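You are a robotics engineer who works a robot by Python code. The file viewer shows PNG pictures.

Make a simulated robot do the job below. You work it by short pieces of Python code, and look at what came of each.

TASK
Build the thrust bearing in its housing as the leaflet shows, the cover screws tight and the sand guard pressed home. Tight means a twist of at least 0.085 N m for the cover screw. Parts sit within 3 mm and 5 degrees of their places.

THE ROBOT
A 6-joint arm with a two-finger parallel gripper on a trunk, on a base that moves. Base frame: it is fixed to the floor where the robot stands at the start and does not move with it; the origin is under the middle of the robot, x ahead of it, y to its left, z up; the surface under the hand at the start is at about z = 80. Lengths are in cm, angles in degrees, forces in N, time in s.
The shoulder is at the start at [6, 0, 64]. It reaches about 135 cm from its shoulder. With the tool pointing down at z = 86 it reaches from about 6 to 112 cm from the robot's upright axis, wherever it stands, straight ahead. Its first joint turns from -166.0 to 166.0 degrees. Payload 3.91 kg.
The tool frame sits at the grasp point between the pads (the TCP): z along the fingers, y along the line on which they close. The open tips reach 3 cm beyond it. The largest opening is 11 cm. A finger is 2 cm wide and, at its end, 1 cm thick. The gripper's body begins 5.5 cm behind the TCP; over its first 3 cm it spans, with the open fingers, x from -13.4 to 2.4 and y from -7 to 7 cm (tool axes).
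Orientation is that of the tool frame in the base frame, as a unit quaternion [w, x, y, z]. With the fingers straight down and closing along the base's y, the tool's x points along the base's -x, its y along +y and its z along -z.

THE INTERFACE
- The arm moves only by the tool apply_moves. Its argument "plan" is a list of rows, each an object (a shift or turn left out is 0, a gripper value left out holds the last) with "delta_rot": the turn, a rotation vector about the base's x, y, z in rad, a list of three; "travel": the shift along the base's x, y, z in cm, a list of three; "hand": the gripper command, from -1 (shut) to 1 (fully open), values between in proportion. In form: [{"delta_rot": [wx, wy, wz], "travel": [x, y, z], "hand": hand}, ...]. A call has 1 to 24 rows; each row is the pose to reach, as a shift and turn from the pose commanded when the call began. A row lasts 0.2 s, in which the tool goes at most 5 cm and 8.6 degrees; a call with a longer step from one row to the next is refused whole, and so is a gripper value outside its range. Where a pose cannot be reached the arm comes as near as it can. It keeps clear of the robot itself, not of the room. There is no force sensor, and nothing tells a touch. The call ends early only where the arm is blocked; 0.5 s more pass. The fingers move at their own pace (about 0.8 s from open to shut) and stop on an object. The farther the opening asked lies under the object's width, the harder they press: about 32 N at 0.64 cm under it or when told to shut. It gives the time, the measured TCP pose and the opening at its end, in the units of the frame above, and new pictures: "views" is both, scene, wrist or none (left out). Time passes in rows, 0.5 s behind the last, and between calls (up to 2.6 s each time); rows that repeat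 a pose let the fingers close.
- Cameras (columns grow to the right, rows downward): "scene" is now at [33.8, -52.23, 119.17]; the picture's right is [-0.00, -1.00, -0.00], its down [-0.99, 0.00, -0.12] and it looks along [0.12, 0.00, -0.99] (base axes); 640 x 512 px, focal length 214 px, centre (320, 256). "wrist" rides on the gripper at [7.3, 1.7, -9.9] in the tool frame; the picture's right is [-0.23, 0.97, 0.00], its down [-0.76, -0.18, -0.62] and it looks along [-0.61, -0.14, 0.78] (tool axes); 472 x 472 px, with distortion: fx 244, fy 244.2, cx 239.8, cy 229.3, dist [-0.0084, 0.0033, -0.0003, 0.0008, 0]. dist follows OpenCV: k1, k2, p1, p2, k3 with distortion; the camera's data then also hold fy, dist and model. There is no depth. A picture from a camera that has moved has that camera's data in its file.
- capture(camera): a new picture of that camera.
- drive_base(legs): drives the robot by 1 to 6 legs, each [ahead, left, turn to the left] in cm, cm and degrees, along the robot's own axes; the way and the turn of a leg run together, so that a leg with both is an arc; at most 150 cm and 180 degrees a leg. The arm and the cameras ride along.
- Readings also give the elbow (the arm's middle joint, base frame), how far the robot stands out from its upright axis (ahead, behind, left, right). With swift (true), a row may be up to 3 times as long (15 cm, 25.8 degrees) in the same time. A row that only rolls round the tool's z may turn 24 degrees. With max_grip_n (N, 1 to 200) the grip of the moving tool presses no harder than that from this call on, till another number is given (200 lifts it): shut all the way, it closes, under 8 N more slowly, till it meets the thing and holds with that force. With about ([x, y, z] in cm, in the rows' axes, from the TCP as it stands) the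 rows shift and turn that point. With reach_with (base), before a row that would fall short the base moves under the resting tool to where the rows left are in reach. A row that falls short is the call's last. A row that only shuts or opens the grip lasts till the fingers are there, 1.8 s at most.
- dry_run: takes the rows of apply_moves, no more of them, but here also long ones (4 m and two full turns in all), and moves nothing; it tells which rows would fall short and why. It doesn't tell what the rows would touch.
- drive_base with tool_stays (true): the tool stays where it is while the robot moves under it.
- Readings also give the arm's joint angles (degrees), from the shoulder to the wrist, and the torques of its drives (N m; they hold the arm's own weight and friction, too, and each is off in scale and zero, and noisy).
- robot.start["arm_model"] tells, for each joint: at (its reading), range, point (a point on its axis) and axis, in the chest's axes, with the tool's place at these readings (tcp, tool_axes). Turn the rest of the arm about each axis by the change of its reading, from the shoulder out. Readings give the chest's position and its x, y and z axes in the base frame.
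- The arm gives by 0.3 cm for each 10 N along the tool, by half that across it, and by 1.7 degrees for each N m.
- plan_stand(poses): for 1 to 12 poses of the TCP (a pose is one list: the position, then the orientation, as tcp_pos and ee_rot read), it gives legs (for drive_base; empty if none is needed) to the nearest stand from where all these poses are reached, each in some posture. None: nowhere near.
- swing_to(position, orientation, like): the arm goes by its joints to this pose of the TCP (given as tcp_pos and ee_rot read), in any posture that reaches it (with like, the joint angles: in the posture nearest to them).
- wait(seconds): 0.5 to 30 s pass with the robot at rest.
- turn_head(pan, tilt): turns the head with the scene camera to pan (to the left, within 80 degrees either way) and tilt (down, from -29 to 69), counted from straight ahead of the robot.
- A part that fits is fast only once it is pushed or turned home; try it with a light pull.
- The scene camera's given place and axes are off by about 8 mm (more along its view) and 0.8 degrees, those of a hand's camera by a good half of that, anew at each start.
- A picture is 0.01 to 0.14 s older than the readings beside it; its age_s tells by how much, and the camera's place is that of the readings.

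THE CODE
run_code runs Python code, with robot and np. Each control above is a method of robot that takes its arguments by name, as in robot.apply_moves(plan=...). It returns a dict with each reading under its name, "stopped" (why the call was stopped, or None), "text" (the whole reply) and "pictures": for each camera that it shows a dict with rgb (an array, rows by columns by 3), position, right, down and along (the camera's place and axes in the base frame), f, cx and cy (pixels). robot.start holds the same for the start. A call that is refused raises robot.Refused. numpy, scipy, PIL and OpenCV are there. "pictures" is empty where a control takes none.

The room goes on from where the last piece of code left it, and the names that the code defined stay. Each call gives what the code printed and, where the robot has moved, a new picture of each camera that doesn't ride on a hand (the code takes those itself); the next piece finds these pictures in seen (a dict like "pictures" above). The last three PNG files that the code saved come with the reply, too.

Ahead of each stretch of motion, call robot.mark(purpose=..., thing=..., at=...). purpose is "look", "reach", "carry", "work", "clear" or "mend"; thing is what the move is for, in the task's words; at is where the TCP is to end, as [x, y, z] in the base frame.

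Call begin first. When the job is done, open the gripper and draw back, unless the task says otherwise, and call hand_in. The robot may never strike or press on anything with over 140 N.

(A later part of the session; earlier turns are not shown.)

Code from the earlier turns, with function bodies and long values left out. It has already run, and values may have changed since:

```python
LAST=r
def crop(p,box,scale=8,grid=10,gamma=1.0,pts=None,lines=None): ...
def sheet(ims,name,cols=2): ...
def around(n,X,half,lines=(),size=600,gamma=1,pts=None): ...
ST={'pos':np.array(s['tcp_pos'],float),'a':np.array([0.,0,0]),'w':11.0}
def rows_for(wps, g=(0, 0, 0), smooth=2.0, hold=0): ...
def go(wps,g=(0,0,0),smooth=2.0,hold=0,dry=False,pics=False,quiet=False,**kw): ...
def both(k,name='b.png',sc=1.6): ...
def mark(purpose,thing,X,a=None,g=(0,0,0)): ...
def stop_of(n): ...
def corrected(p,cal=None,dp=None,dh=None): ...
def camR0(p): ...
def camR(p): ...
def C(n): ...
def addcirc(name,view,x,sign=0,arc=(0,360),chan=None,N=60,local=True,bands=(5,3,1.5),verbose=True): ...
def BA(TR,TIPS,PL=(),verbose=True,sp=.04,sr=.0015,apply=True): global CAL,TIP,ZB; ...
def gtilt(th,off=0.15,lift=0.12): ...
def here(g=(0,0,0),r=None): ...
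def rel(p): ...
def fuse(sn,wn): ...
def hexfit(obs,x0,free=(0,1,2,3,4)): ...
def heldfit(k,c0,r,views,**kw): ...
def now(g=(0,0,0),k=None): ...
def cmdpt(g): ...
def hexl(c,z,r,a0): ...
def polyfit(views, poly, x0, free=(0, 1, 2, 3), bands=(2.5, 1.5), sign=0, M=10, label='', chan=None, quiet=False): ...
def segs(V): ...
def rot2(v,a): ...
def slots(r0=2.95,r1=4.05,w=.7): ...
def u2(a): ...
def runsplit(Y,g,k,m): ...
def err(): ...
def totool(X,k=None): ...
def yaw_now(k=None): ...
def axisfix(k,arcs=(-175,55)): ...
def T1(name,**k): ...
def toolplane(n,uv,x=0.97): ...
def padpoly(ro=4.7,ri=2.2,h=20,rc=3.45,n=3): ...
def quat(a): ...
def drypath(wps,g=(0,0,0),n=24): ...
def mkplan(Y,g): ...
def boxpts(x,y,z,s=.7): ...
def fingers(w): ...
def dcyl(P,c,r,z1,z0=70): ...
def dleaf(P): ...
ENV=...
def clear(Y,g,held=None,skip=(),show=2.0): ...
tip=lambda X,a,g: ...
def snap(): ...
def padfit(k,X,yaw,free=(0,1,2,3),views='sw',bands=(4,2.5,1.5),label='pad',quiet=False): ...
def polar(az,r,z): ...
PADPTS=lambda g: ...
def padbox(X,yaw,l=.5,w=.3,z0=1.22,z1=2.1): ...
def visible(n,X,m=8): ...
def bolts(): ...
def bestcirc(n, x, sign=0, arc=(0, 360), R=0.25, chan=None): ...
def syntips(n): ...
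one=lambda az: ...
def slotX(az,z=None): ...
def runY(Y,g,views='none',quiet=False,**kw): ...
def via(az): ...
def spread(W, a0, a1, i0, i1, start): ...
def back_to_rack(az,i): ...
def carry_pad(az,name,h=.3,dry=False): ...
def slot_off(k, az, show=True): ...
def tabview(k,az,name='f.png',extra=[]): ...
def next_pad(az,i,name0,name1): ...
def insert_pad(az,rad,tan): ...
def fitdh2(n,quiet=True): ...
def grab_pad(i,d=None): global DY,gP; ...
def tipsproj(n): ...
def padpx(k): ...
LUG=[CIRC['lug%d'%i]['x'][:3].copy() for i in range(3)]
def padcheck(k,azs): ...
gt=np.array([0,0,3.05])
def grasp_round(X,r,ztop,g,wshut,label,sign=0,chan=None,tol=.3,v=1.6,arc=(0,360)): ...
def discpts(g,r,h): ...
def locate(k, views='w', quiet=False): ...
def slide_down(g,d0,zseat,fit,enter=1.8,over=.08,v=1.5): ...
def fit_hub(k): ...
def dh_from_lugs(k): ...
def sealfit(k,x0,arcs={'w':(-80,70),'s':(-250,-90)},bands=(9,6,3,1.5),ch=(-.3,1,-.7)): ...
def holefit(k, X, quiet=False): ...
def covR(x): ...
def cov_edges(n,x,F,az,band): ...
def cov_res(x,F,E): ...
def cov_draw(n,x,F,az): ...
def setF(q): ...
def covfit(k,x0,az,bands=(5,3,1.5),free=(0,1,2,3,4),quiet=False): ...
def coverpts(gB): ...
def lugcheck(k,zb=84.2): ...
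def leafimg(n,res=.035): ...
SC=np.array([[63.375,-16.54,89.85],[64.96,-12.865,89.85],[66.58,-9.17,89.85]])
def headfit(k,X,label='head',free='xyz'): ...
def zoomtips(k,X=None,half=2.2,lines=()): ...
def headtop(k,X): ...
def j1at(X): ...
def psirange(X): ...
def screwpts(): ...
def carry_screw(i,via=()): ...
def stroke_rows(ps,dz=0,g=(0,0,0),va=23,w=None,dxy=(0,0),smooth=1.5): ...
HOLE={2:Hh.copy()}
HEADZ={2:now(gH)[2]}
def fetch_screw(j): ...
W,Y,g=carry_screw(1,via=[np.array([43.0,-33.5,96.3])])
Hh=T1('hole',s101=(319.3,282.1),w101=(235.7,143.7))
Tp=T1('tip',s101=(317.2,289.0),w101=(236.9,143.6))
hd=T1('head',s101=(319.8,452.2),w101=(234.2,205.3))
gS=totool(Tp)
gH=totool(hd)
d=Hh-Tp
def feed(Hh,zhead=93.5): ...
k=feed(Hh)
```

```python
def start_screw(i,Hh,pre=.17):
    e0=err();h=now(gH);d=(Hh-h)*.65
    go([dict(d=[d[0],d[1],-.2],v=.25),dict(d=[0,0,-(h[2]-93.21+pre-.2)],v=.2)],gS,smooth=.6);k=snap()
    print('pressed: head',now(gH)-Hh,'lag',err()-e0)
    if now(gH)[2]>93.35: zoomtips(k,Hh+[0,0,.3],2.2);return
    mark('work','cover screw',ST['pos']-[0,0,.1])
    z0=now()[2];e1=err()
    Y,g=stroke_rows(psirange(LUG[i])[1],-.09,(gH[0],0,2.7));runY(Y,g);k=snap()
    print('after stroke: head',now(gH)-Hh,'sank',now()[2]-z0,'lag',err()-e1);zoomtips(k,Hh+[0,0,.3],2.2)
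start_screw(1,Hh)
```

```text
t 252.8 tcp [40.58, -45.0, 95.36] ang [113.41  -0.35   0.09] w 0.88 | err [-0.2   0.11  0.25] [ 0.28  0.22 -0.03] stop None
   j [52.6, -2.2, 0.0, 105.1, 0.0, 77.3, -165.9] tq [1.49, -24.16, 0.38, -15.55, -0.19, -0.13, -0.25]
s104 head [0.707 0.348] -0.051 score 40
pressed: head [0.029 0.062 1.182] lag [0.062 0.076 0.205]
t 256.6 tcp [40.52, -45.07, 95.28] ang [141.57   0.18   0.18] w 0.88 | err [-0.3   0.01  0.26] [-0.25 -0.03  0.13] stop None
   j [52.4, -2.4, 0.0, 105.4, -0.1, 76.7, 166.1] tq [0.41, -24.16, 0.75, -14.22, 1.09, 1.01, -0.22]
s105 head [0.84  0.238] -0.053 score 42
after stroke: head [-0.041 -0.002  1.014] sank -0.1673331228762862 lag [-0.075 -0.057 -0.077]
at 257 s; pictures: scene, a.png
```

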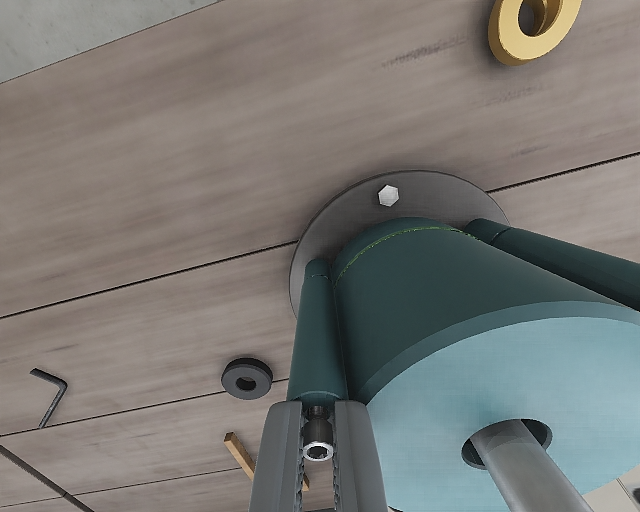

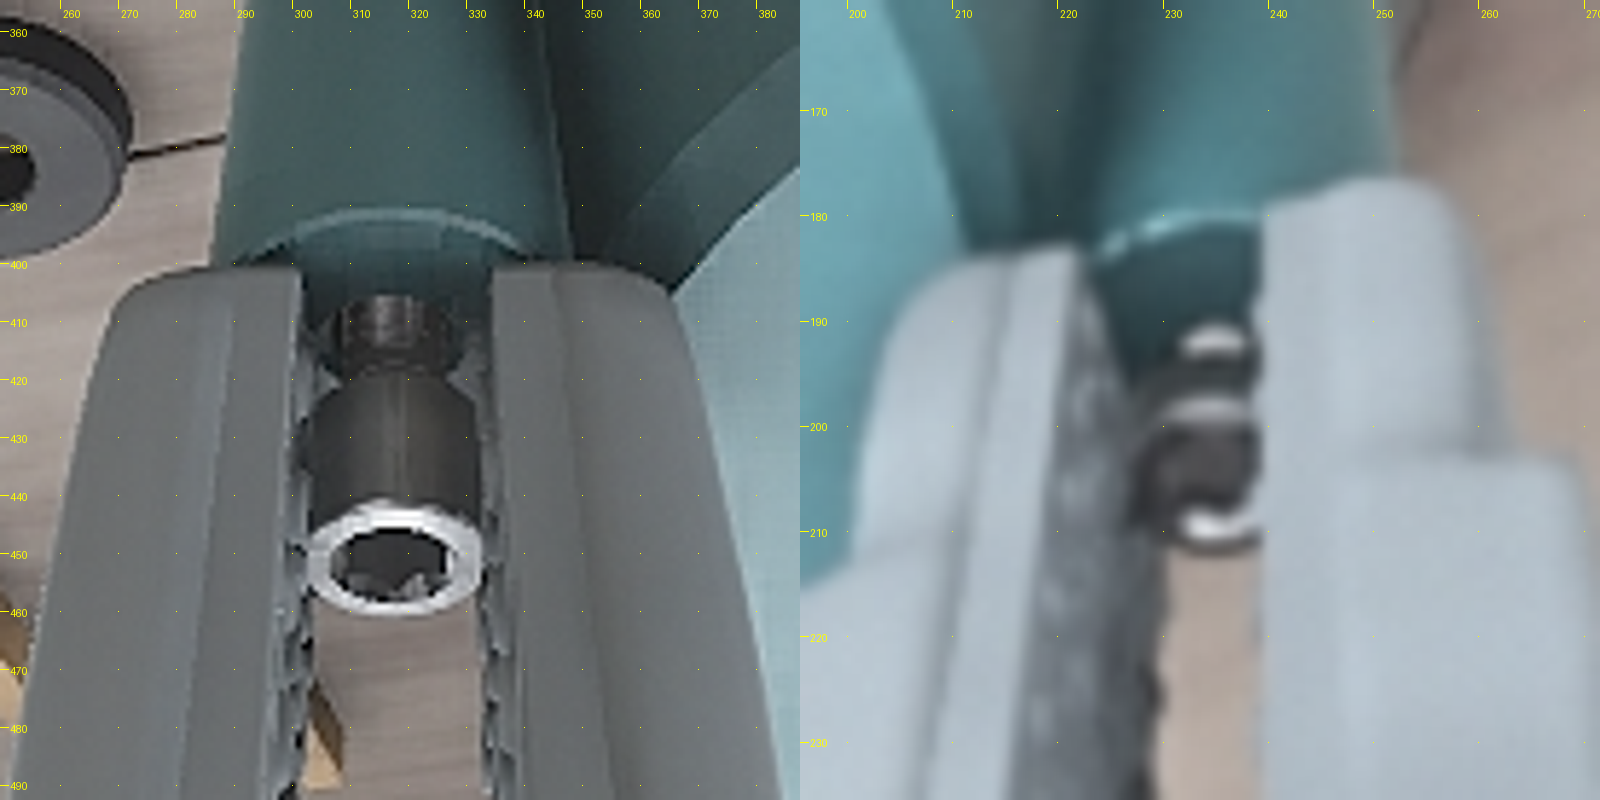

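```python
HOLE[1]=Hh.copy();HEADZ[1]=now(gH)[2]
def fetch_screw(j):
    g=np.zeros(3);p0=ST['a'][0];tg=SC[j]+[0,0,3.05-.68];E2=np.array([-.22,.2,.0])
    mark('clear','cover screw',ST['pos']+[0,0,3]);runY(np.r_[ST['pos']+[0,0,.15],ST['a'],2.4][None],g,quiet=True);k0=snap()
    W=[dict(d=[0,0,1.8],v=1.8),dict(p=ST['pos']+[1.5,6,6],a=[p0+(-24-p0)*.15,0],va=15),dict(p=tg+[-1,-1.2,4.5],a=[-30,0],va=15),dict(p=tg+[0,0,2.2]-E2,a=[-24,0],v=2.2),dict(p=tg-E2,v=1.1)]
    Y,g=rows_for(W,g,1.5);clear(Y,g,show=2.5);return Y,g,tg,k0
Y,g,tg,k0=fetch_screw(2);zoomtips(k0,Hh+[0,0,.3],2.2);print(np.abs(np.diff(Y[:,3])).max())
```

```text
s106 head [0.851 0.317] -0.034 score 41
19 rows; near: {('fing', 'shaft'): (2.05, 2), ('fing', 'cover'): (0.5, 19), ('fing', 'screws'): (0.56, 18), ('fing', 'set screws'): (0.37, 1)}
14.432603055163924
at 257 s; pictures: scene, a.png
```

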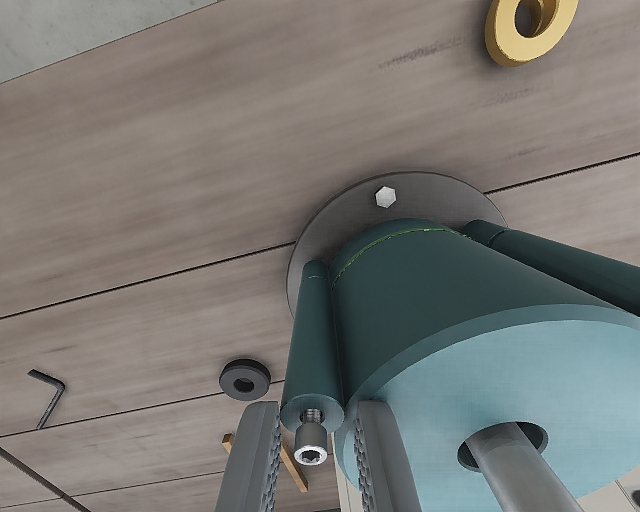

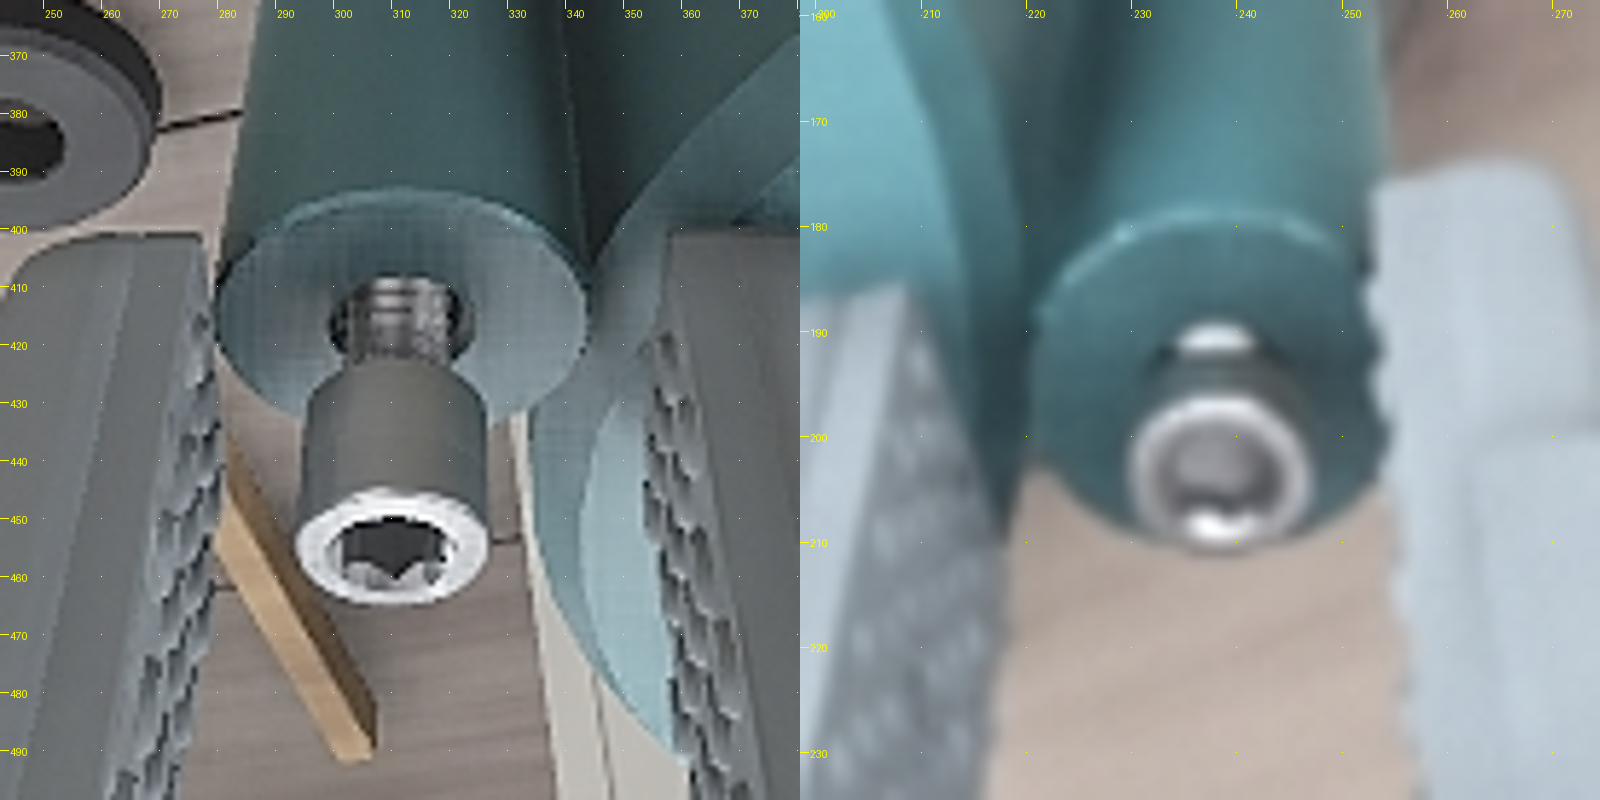

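```python
a=T1('head',s106=(310.2,455),w106=(238.4,203.8));b=T1('lug',s106=(311.6,414.8),w106=(238,194.3));print(a-b,now(gt))
HOLE[1]=b.copy();HEADZ[1]=a[2]
mark('reach','cover screw',tg,[-24,0]);runY(Y,g,swift=True);k=snap();print(now()-tg);zoomtips(k)
```

```text
head [ 40.48 -45.01  93.01] [[0.2, 0.0], [0.1, -0.0]]
lug [ 40.49 -44.98  91.94] [[0.2, 0.0], [0.1, -0.0]]
[-0.006 -0.032  1.072] [ 40.649 -44.879  92.106]
t 262.3 tcp [66.72, -9.19, 92.1] ang [-24.01   0.2   -0.16] w 2.39 | err [-0.08  0.18 -0.12] [-0.06  0.25 -0.01] stop None
   j [8.6, 2.5, 0.0, 103.4, -0.1, 74.2, 15.4] tq [2.28, -32.3, -0.05, -16.64, 0.17, -0.29, -0.41]
s107 head [-0.176  0.204] -0.036 score 63
[ 0.081 -0.052 -0.083]
at 262 s; pictures: scene, a.png
```

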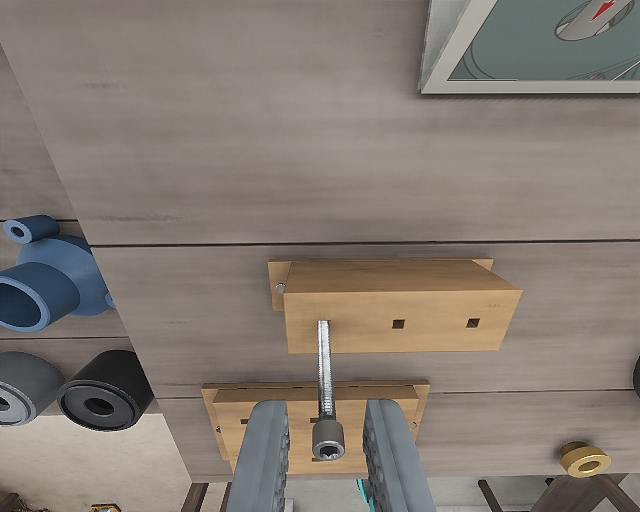

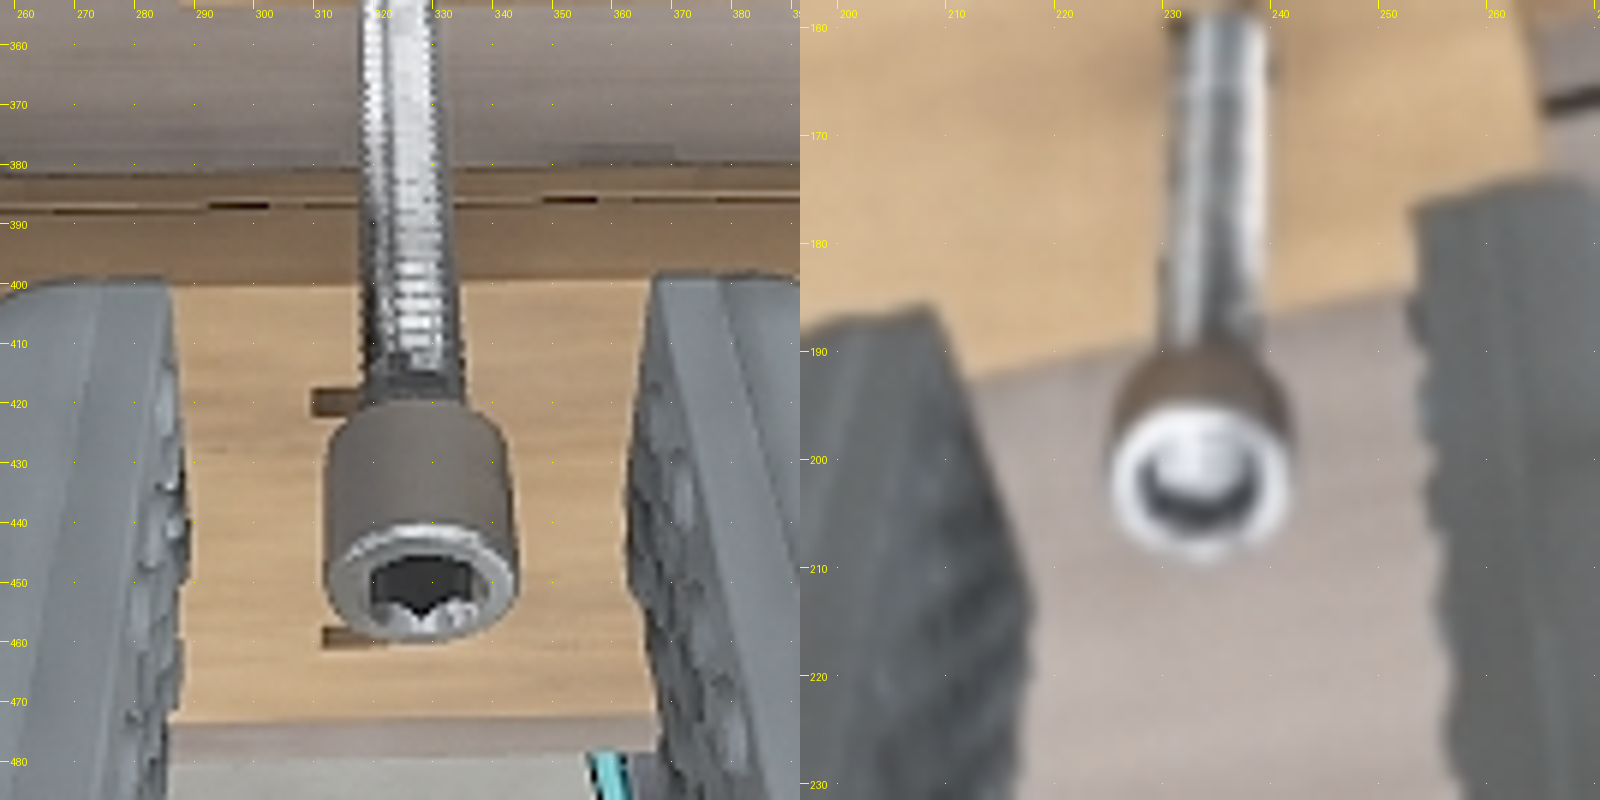

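```python
h=T1('head',s107=(328,450.2),w107=(233.6,202.2));t=totool(h);print(t)
go([dict(w=0,n=.01)],smooth=.01,hold=1);k=snap()
ENV.pop('screws',None)
gS=np.array([t[0],0,t[2]+9.3]);ZT=91.7
W,Y,g=carry_screw(0);clear(Y,g,held=screwpts(),show=3);print(drypath(W,gS),LAST['width'])
if .75<LAST['width']<1.0:
    mark('carry','cover screw',np.r_[LUG[0][:2],83.9],[psirange(LUG[0])[0],0],gS)
zoomtips(k)
```

```text
head [66.59 -9.24 89.88] [[0.4, 0.1], [0.2, -0.1]]
[ 0.045 -0.042  2.258]
t 263.0 tcp [66.73, -9.18, 92.12] ang [-24.01   0.2   -0.16] w 0.82 | err [-0.07  0.19 -0.1 ] [-0.06  0.25 -0.01] stop None
   j [8.6, 2.5, 0.0, 103.3, -0.1, 74.3, 15.4] tq [1.74, -33.45, -0.74, -16.84, 0.01, -0.2, -0.23]
s108 head [-0.163  0.188] -0.01 score 54
24 rows; near: {('held', 'bench'): (0.7, 24), ('held', 'cover'): (0.16, 23)}
every row is in reach 0.82
at 263 s; pictures: scene, a.png
```

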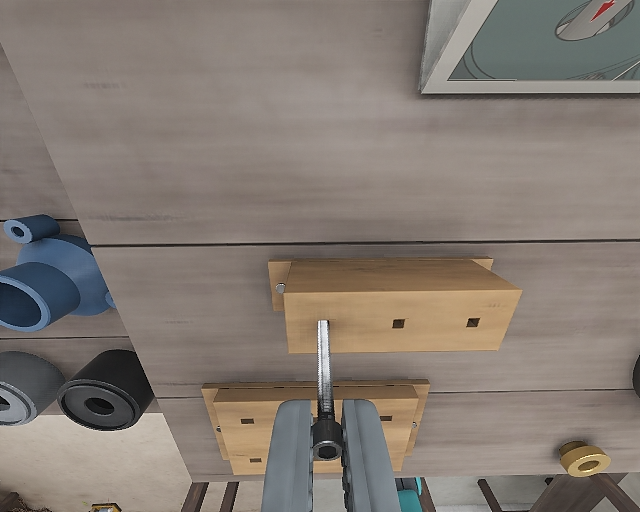

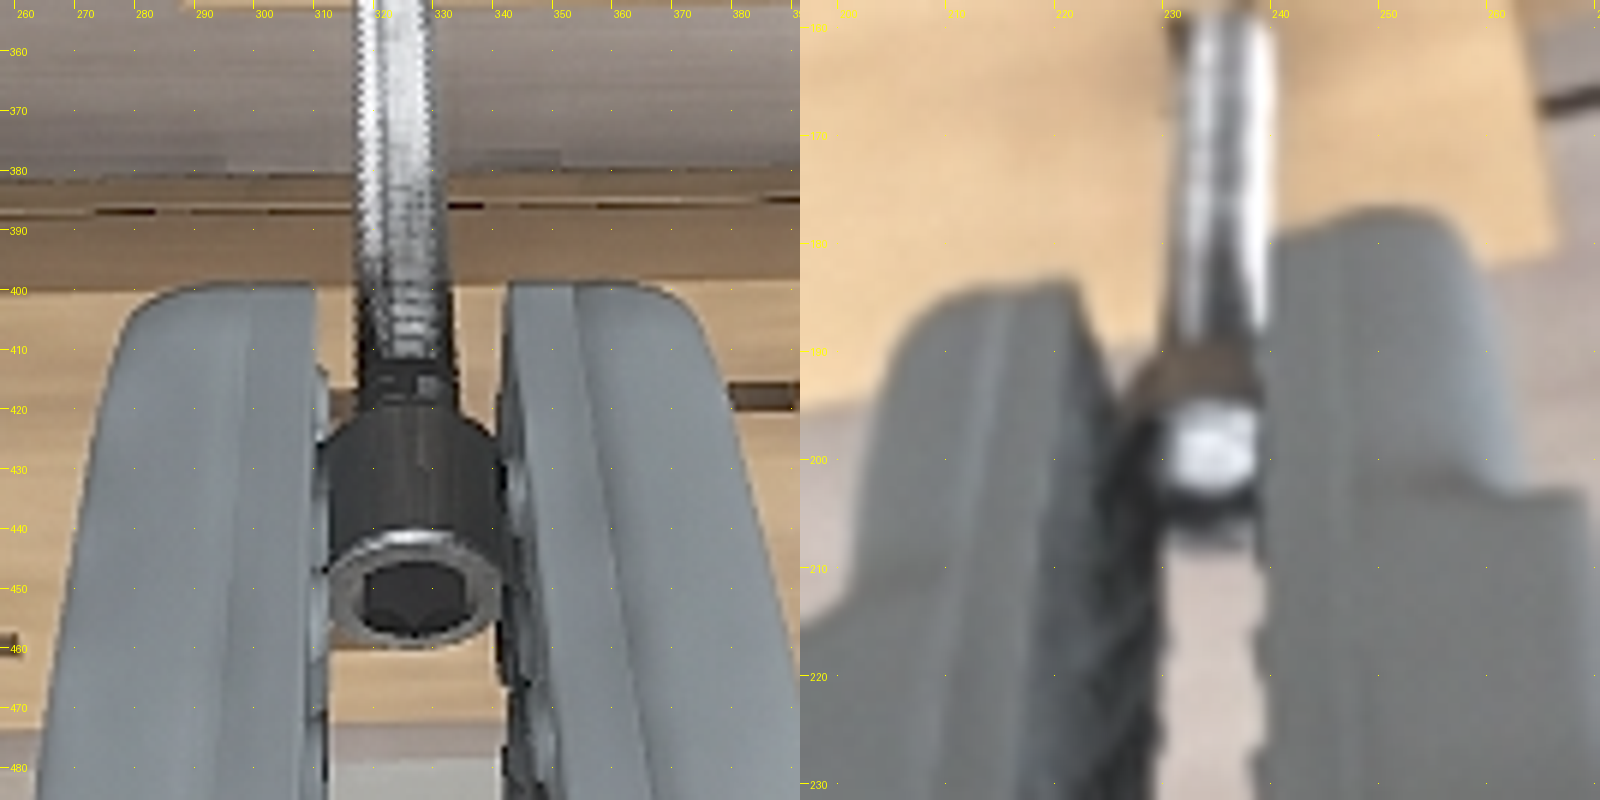

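```python
runY(Y,g);k=snap();zoomtips(k,np.r_[LUG[0][:2],92.4],1.8)
sheet([crop(C('s%d'%k),(300,435,340,470),12,10),crop(C('w%d'%k),(220,188,250,215),16,10)],'c.png')
```

```text
t 268.8 tcp [52.71, -43.73, 104.4] ang [122.87  -0.26   0.01] w 0.82 | err [-0.25 -0.02 -0.01] [ 0.21  0.15 -0.21] stop None
   j [43.1, 4.2, 0.0, 88.5, 0.1, 87.5, -166.0] tq [2.2, -36.3, -0.3, -16.66, 0.12, 0.1, -0.21]
s109 head [0.747 0.285] -0.025 score 46
at 269 s; pictures: scene, a.png, c.png
```

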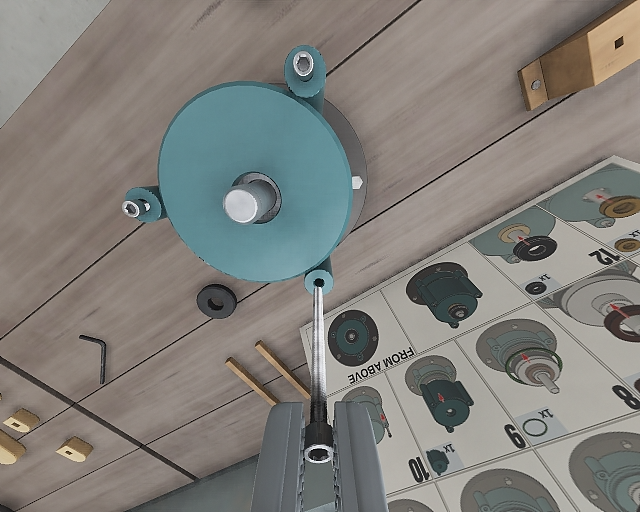

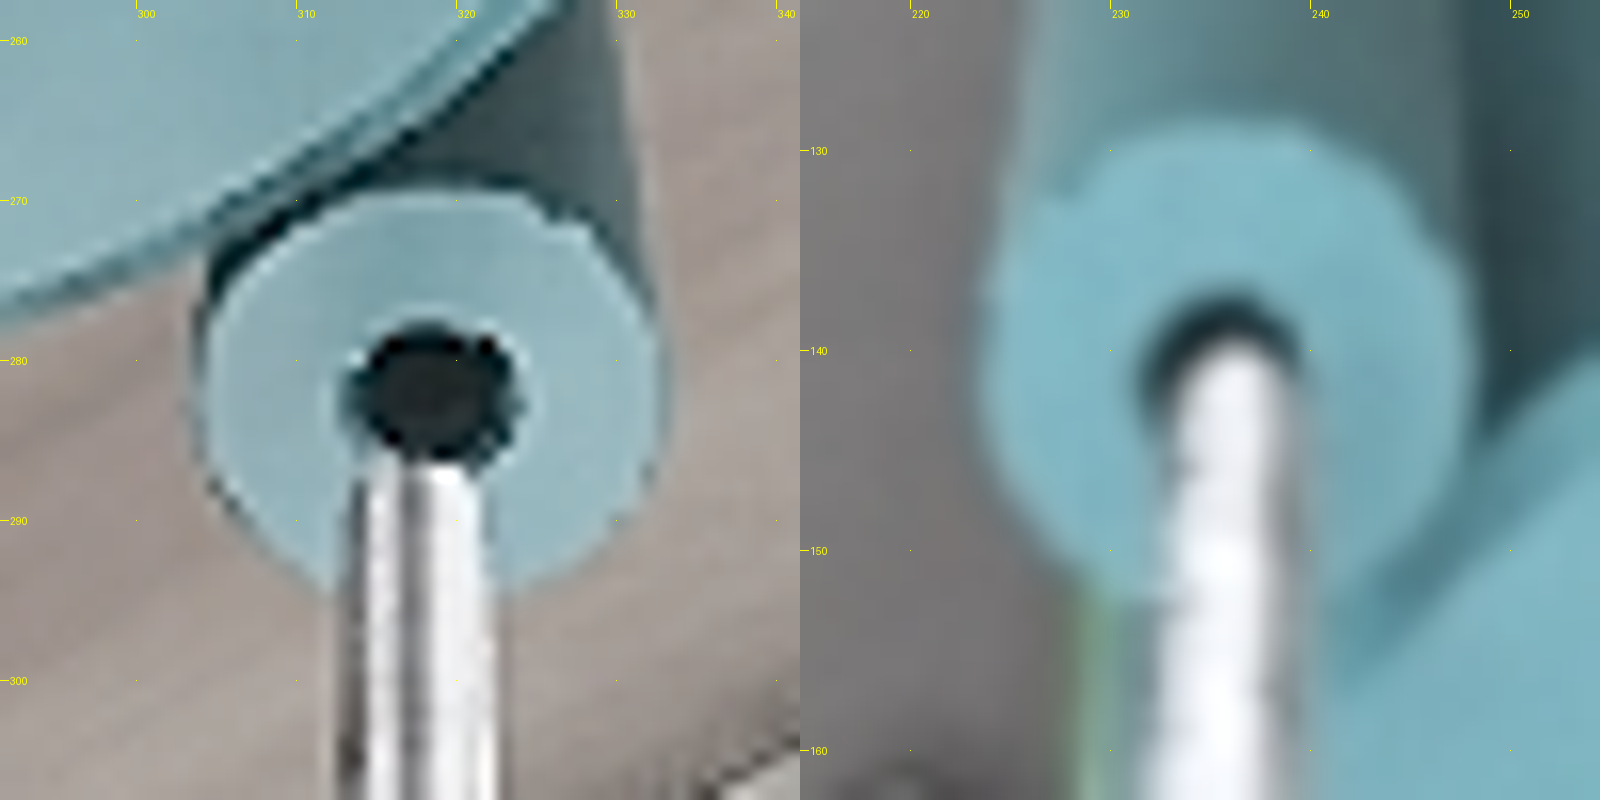

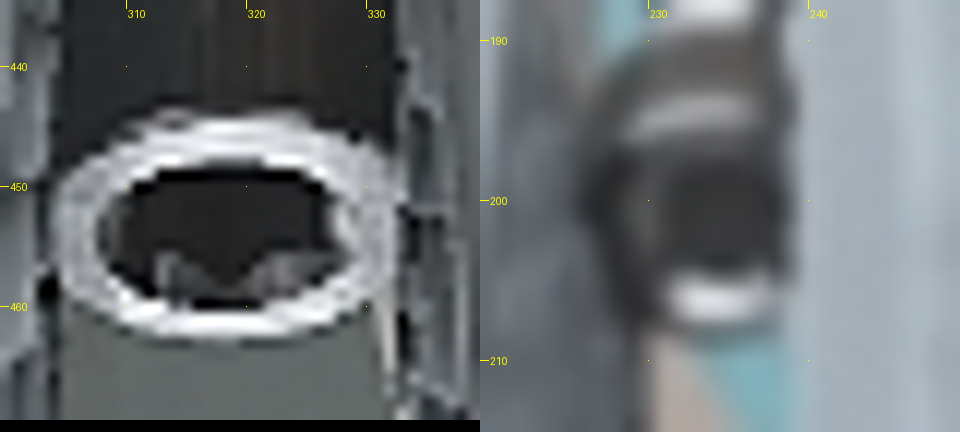

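```python
Hh=T1('hole',s109=(318.4,282.3),w109=(235.6,141.1));Tp=T1('tip',s109=(317.3,289.4),w109=(236.5,142.3))
hd=T1('head',s109=(318.6,453.6),w109=(233.8,201.6))
print('tip-hole',Tp-Hh,'tip in tool',totool(Tp),'head',totool(hd),'hole-LUG',Hh[:2]-LUG[0][:2], 'len',np.linalg.norm(Tp-hd))
gS=totool(Tp);gH=totool(hd);d=Hh-Tp
go([dict(d=[d[0],d[1],d[2]+.25],v=.4)],gS,smooth=1.0);k=snap()
print(now(gS)-Hh,now(gH)-Hh);zoomtips(k,Hh+[0,0,.2],1.6)
```

```text
hole [ 52.92 -43.64  92.04] [[-0.7, -0.1], [-0.6, 0.1]]
tip [ 52.91 -43.81  92.81] [[-1.0, -0.1], [-0.8, 0.1]]
head [ 52.89 -43.81 102.19] [[0.5, 0.1], [0.2, -0.1]]
tip-hole [-0.014 -0.174  0.771] tip in tool [ 0.15 -0.04 11.61] head [ 0.098 -0.014  2.228] hole-LUG [ 0.061 -0.035] len 9.381772543072834
t 269.7 tcp [52.68, -43.48, 104.07] ang [122.87  -0.26   0.01] w 0.82 | err [-0.29  0.06  0.18] [ 0.21  0.15 -0.21] stop None
   j [43.0, 3.9, 0.0, 89.2, 0.1, 87.0, -165.9] tq [1.66, -35.54, -0.17, -16.39, 0.13, 0.04, -0.26]
s110 head [0.7   0.283] -0.012 score 50
[-0.081  0.148  0.381] [-0.101  0.15   9.762]
at 270 s; pictures: scene, a.png
```

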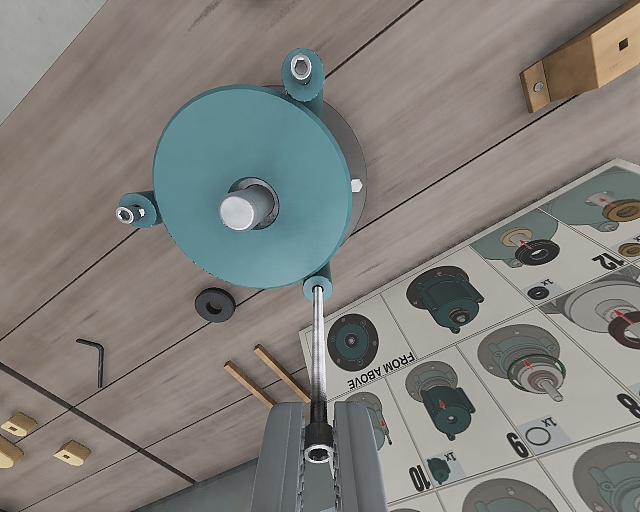

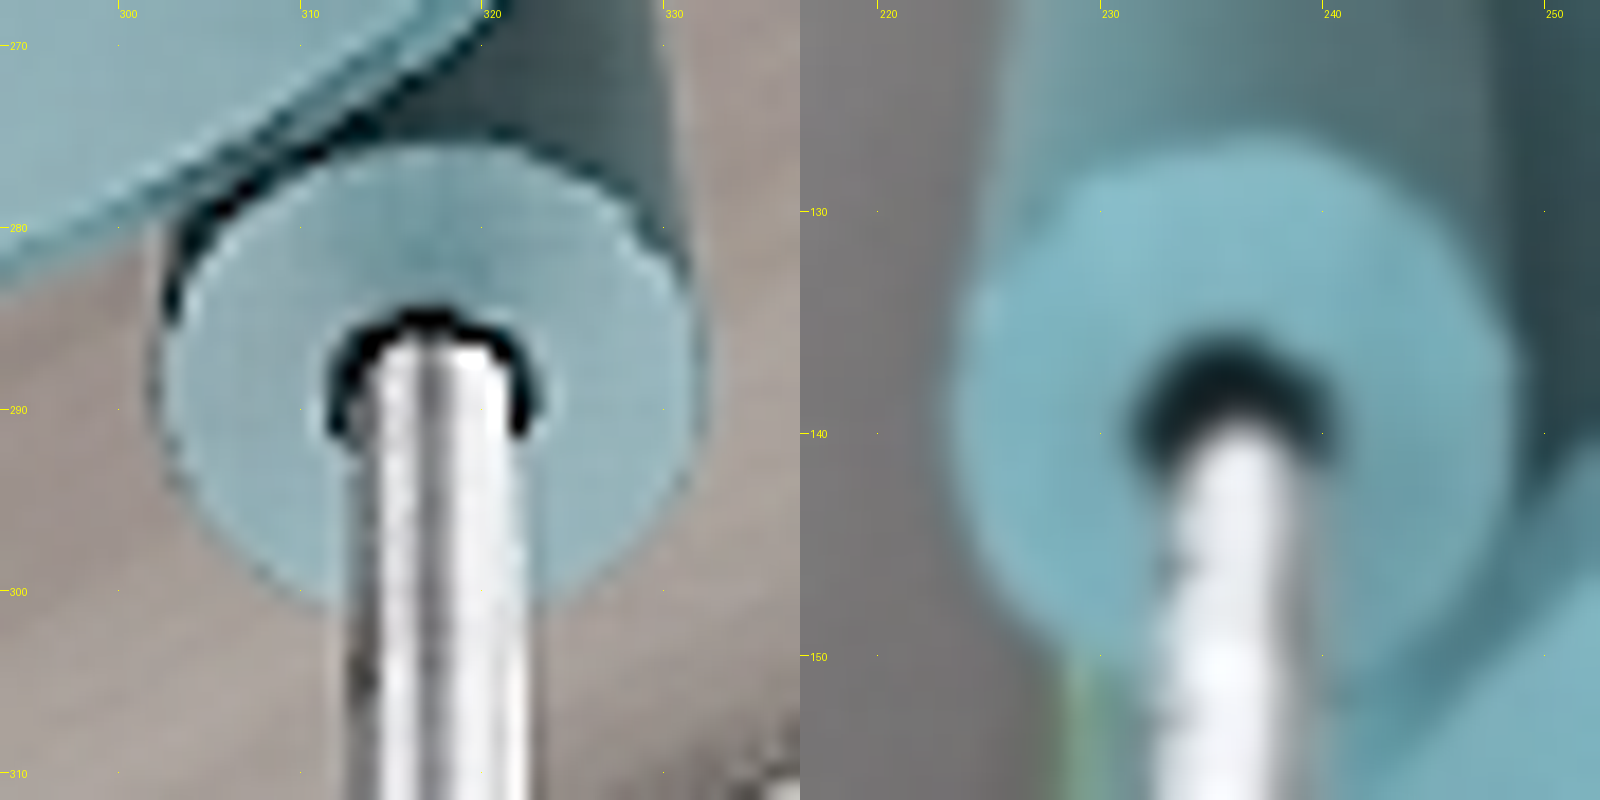

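```python
go([dict(d=[.06,-.11,-.15],v=.2),dict(d=[0,0,-.55],v=.3)],gS,smooth=.5);k=snap()
print(now(gS)-Hh,now(gH)-Hh,err());zoomtips(k,Hh+[0,0,.2],1.6)
```

```text
t 270.8 tcp [52.84, -43.36, 103.36] ang [122.87  -0.26   0.01] w 0.82 | err [-0.19  0.29  0.17] [ 0.21  0.15 -0.21] stop None
   j [42.9, 4.1, 0.0, 89.9, 0.1, 86.2, -165.8] tq [2.35, -35.24, -0.95, -16.53, 0.21, -0.03, -0.17]
s111 head [0.757 0.285] -0.029 score 50
[ 0.047  0.109 -0.359] [0.021 0.112 9.023] [-0.148  0.194  0.101]
at 271 s; pictures: scene, a.png
```

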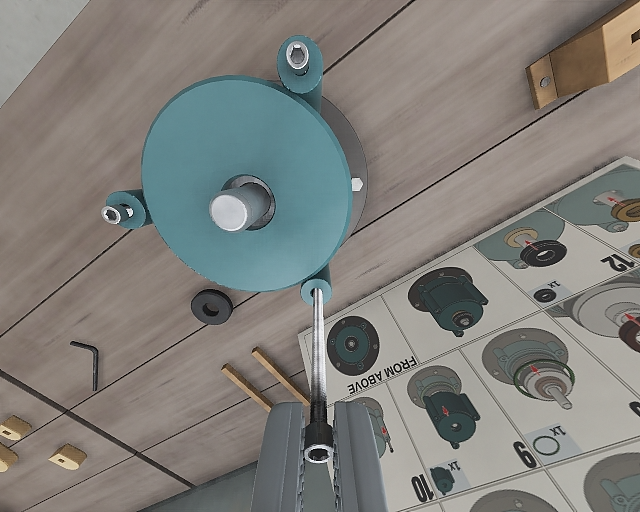

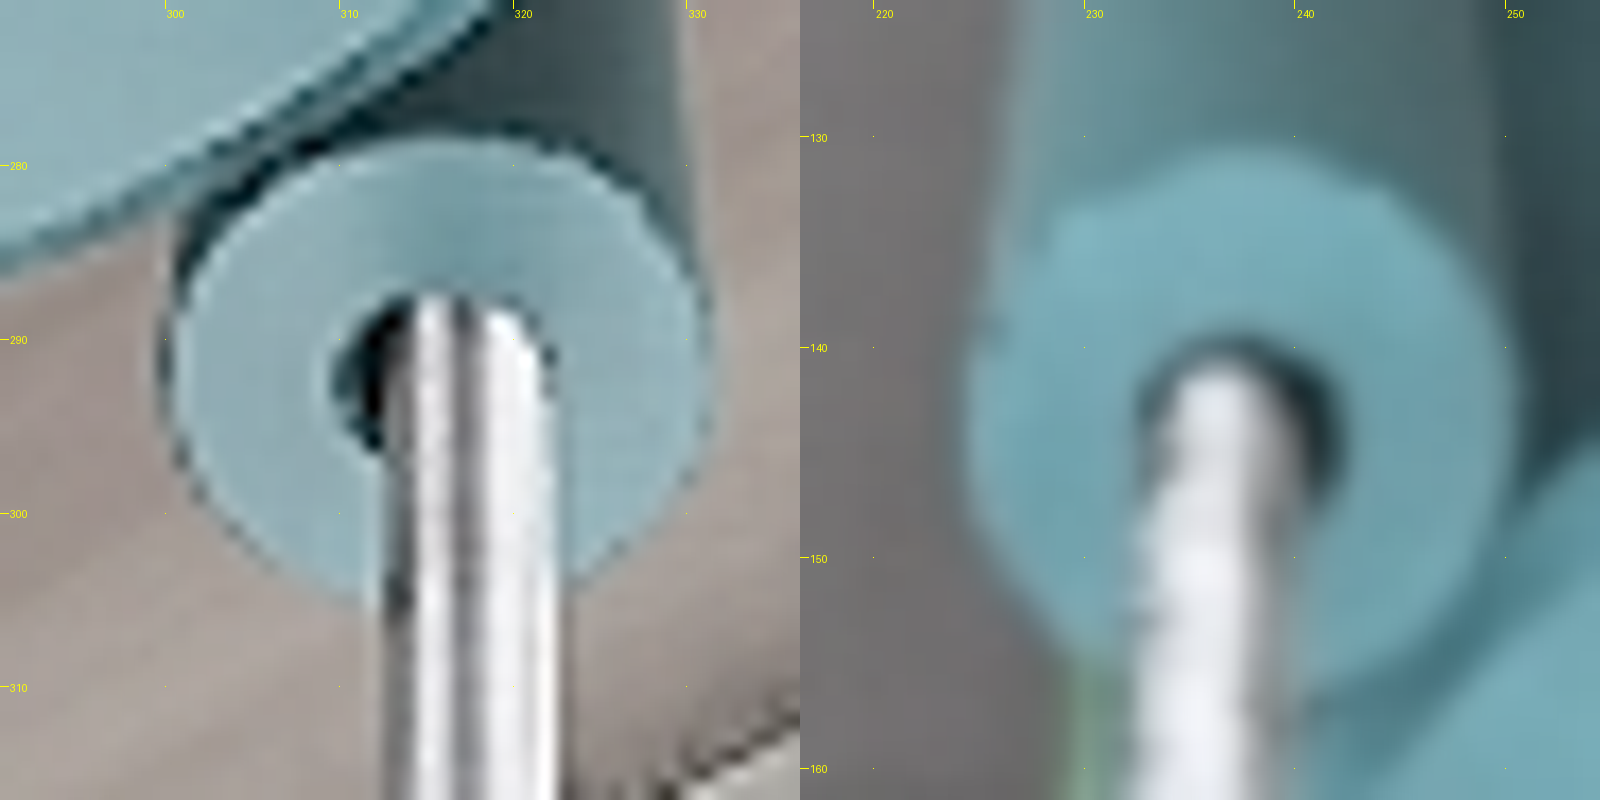

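```python
d=Hh-np.array([-.15,.11,0])-cmdpt(gH);print(d)
dz=93.5-now(gH)[2]
go([dict(d=[d[0],d[1],-1.0],v=.6),dict(d=[0,0,dz+1.8],v=1.7),dict(d=[0,0,-.8],v=.7)],gS,smooth=1.0);k=snap()
print('head',now(gH)-Hh,now(gH)[2],err());zoomtips(k,Hh+[0,0,.3],2.2)
```

```text
[-0.025 -0.022 -8.922]
t 272.8 tcp [52.91, -43.55, 95.75] ang [122.87  -0.3    0.16] w 0.82 | err [-0.1   0.12  0.12] [ 0.16  0.3  -0.21] stop None
   j [42.9, 4.5, 0.0, 97.1, 0.0, 78.6, -165.8] tq [1.75, -34.37, 0.96, -16.24, 0.38, -0.49, -0.28]
s112 head [0.756 0.343] -0.026 score 47
head [0.03  0.066 1.481] 93.51825727685164 [-0.107  0.17   0.12 ]
at 273 s; pictures: scene, a.png
```

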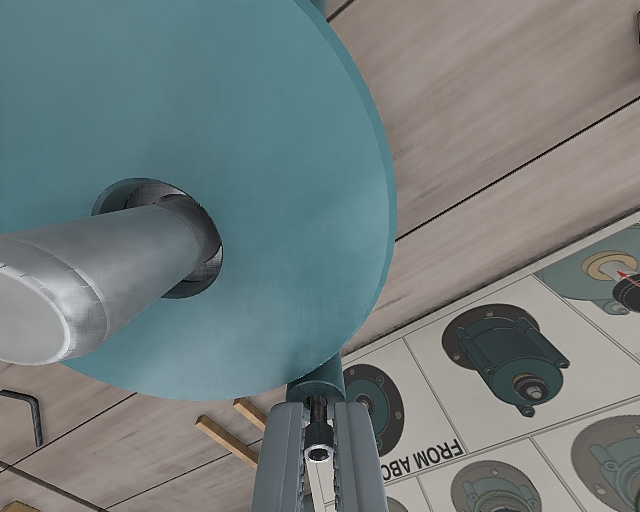

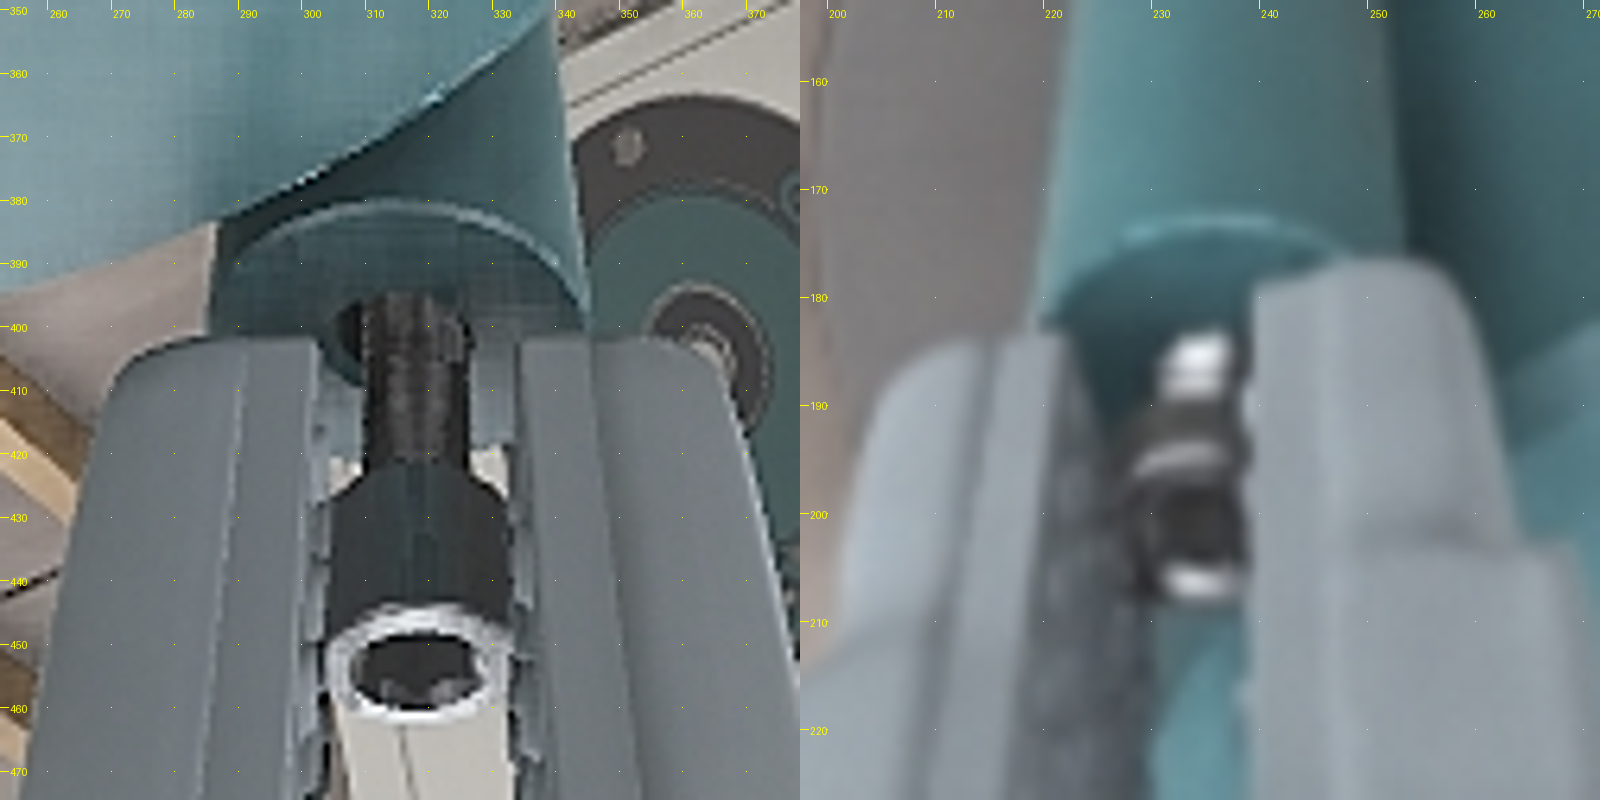

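```python
Y,g=stroke_rows(psirange(LUG[0])[1],-.5,(gH[0],0,2.7));clear(Y,g,show=5)
Hh[:2]-=[.03,.01]
start_screw(0,Hh)
```

```text
16 rows; near: {('head', 'shaft'): (3.78, 15), ('head', 'leaflet'): (2.83, 8), ('fing', 'shaft'): (4.44, 12), ('fing', 'cover'): (-0.12, 15)}
t 273.7 tcp [52.78, -43.57, 95.52] ang [122.87  -0.4    0.22] w 0.82 | err [-0.19  0.15  0.37] [ 0.22  0.4  -0.21] stop None
   j [42.9, 4.6, 0.0, 97.5, -0.1, 78.2, -165.8] tq [2.0, -31.73, 0.15, -15.06, 0.59, -0.42, -0.3]
s113 head [0.758 0.322] -0.028 score 50
pressed: head [-0.036  0.006  1.214] lag [-0.055 -0.02   0.211]
t 277.5 tcp [52.76, -43.47, 95.34] ang [151.18   0.14   0.08] w 0.82 | err [-0.18  0.29  0.28] [-0.14 -0.08  0.09] stop None
   j [43.1, 4.4, 0.0, 97.8, 0.1, 77.6, 165.7] tq [2.96, -28.53, -0.66, -14.26, -0.28, -0.44, -0.28]
s114 head [0.896 0.232] -0.026 score 46
after stroke: head [0.009 0.068 1.093] sank -0.12194128327530507 lag [ 0.031  0.066 -0.032]
at 278 s; pictures: scene, a.png
```

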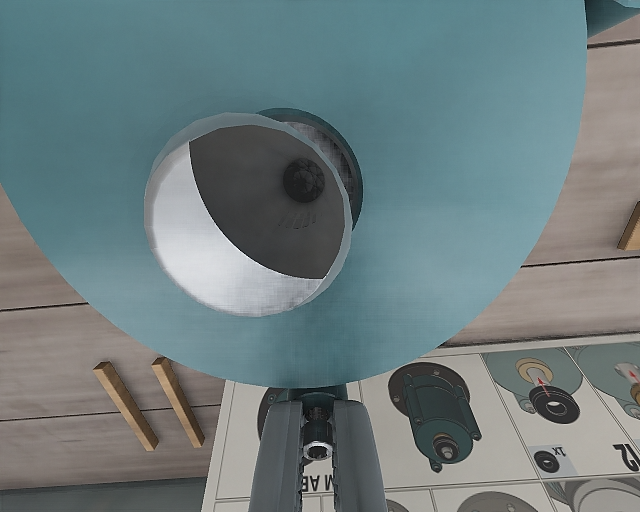

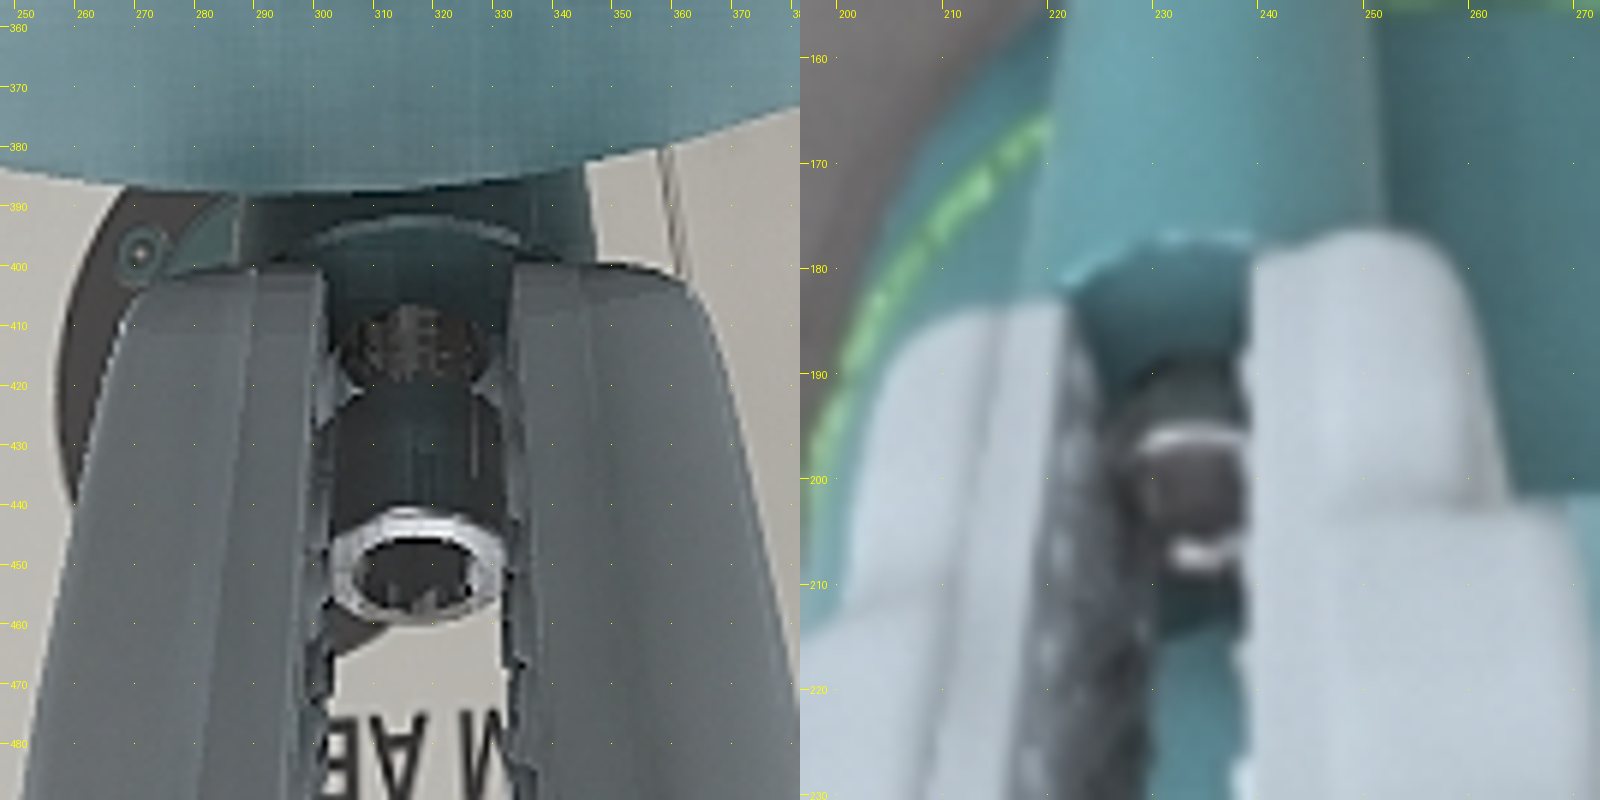

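```python
HOLE[0]=Hh.copy();HEADZ[0]=now(gH)[2]
ZL=92.03;ETURN=np.array([-.16,.14,.05])
def windback(i,ztip=92.3,w=2.0,E=None):
    E=ETURN if E is None else E
    tg=np.r_[HOLE[i][:2],ztip+3.05]-E;g=np.zeros(3)
    Y0=np.r_[ST['pos'][:2],tg[2],ST['a'],w][None]
    w_,p_=ST['w'],ST['pos'].copy();ST['w']=w;ST['pos']=Y0[0,:3].copy()
    Y,g=rows_for([dict(p=tg,a=[psirange(LUG[i])[0],0],va=23)],g,1.5);ST['w']=w_;ST['pos']=p_
    return Y0,Y,g
Y0,Y,g=windback(0);print(Y0,Y[-1],ST['pos'])
mark('work','cover screw',Y[-1,:3])
runY(Y0,g,quiet=True);ka=snap();runY(Y,g);k=snap()
def two(ka,kb,i,half=1.8):
    X=HOLE[i]+[0,0,.4];sheet([around(v+str(kk),X,half,size=480,gamma=.8) for kk in(ka,kb) for v in 'sw'],'a.png',4)
two(ka,k,0);print(now(gt,ka)-HOLE[0],now(gt)-HOLE[0])
```

```text
[[  52.938  -43.756   95.3   -208.917    0.       0.       2.   ]] [ 53.054 -43.786  95.3   123.083   0.      0.      2.   ] [ 52.938 -43.756  95.059]
s115 head [0.879 0.249] -0.043 score 53
t 282.3 tcp [52.87, -43.62, 95.39] ang [123.03  -0.11  -0.2 ] w 1.98 | err [-0.18  0.17  0.09] [ 0.2  -0.11 -0.06] stop None
   j [43.1, 4.6, 0.0, 97.5, 0.3, 77.8, -166.1] tq [1.69, -34.44, 0.36, -16.64, -0.04, 0.15, -0.32]
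s116 head [0.726 0.243] -0.028 score 42
[-0.127  0.01   0.139] [0.049 0.01  0.283]
at 282 s; pictures: scene, a.png
```

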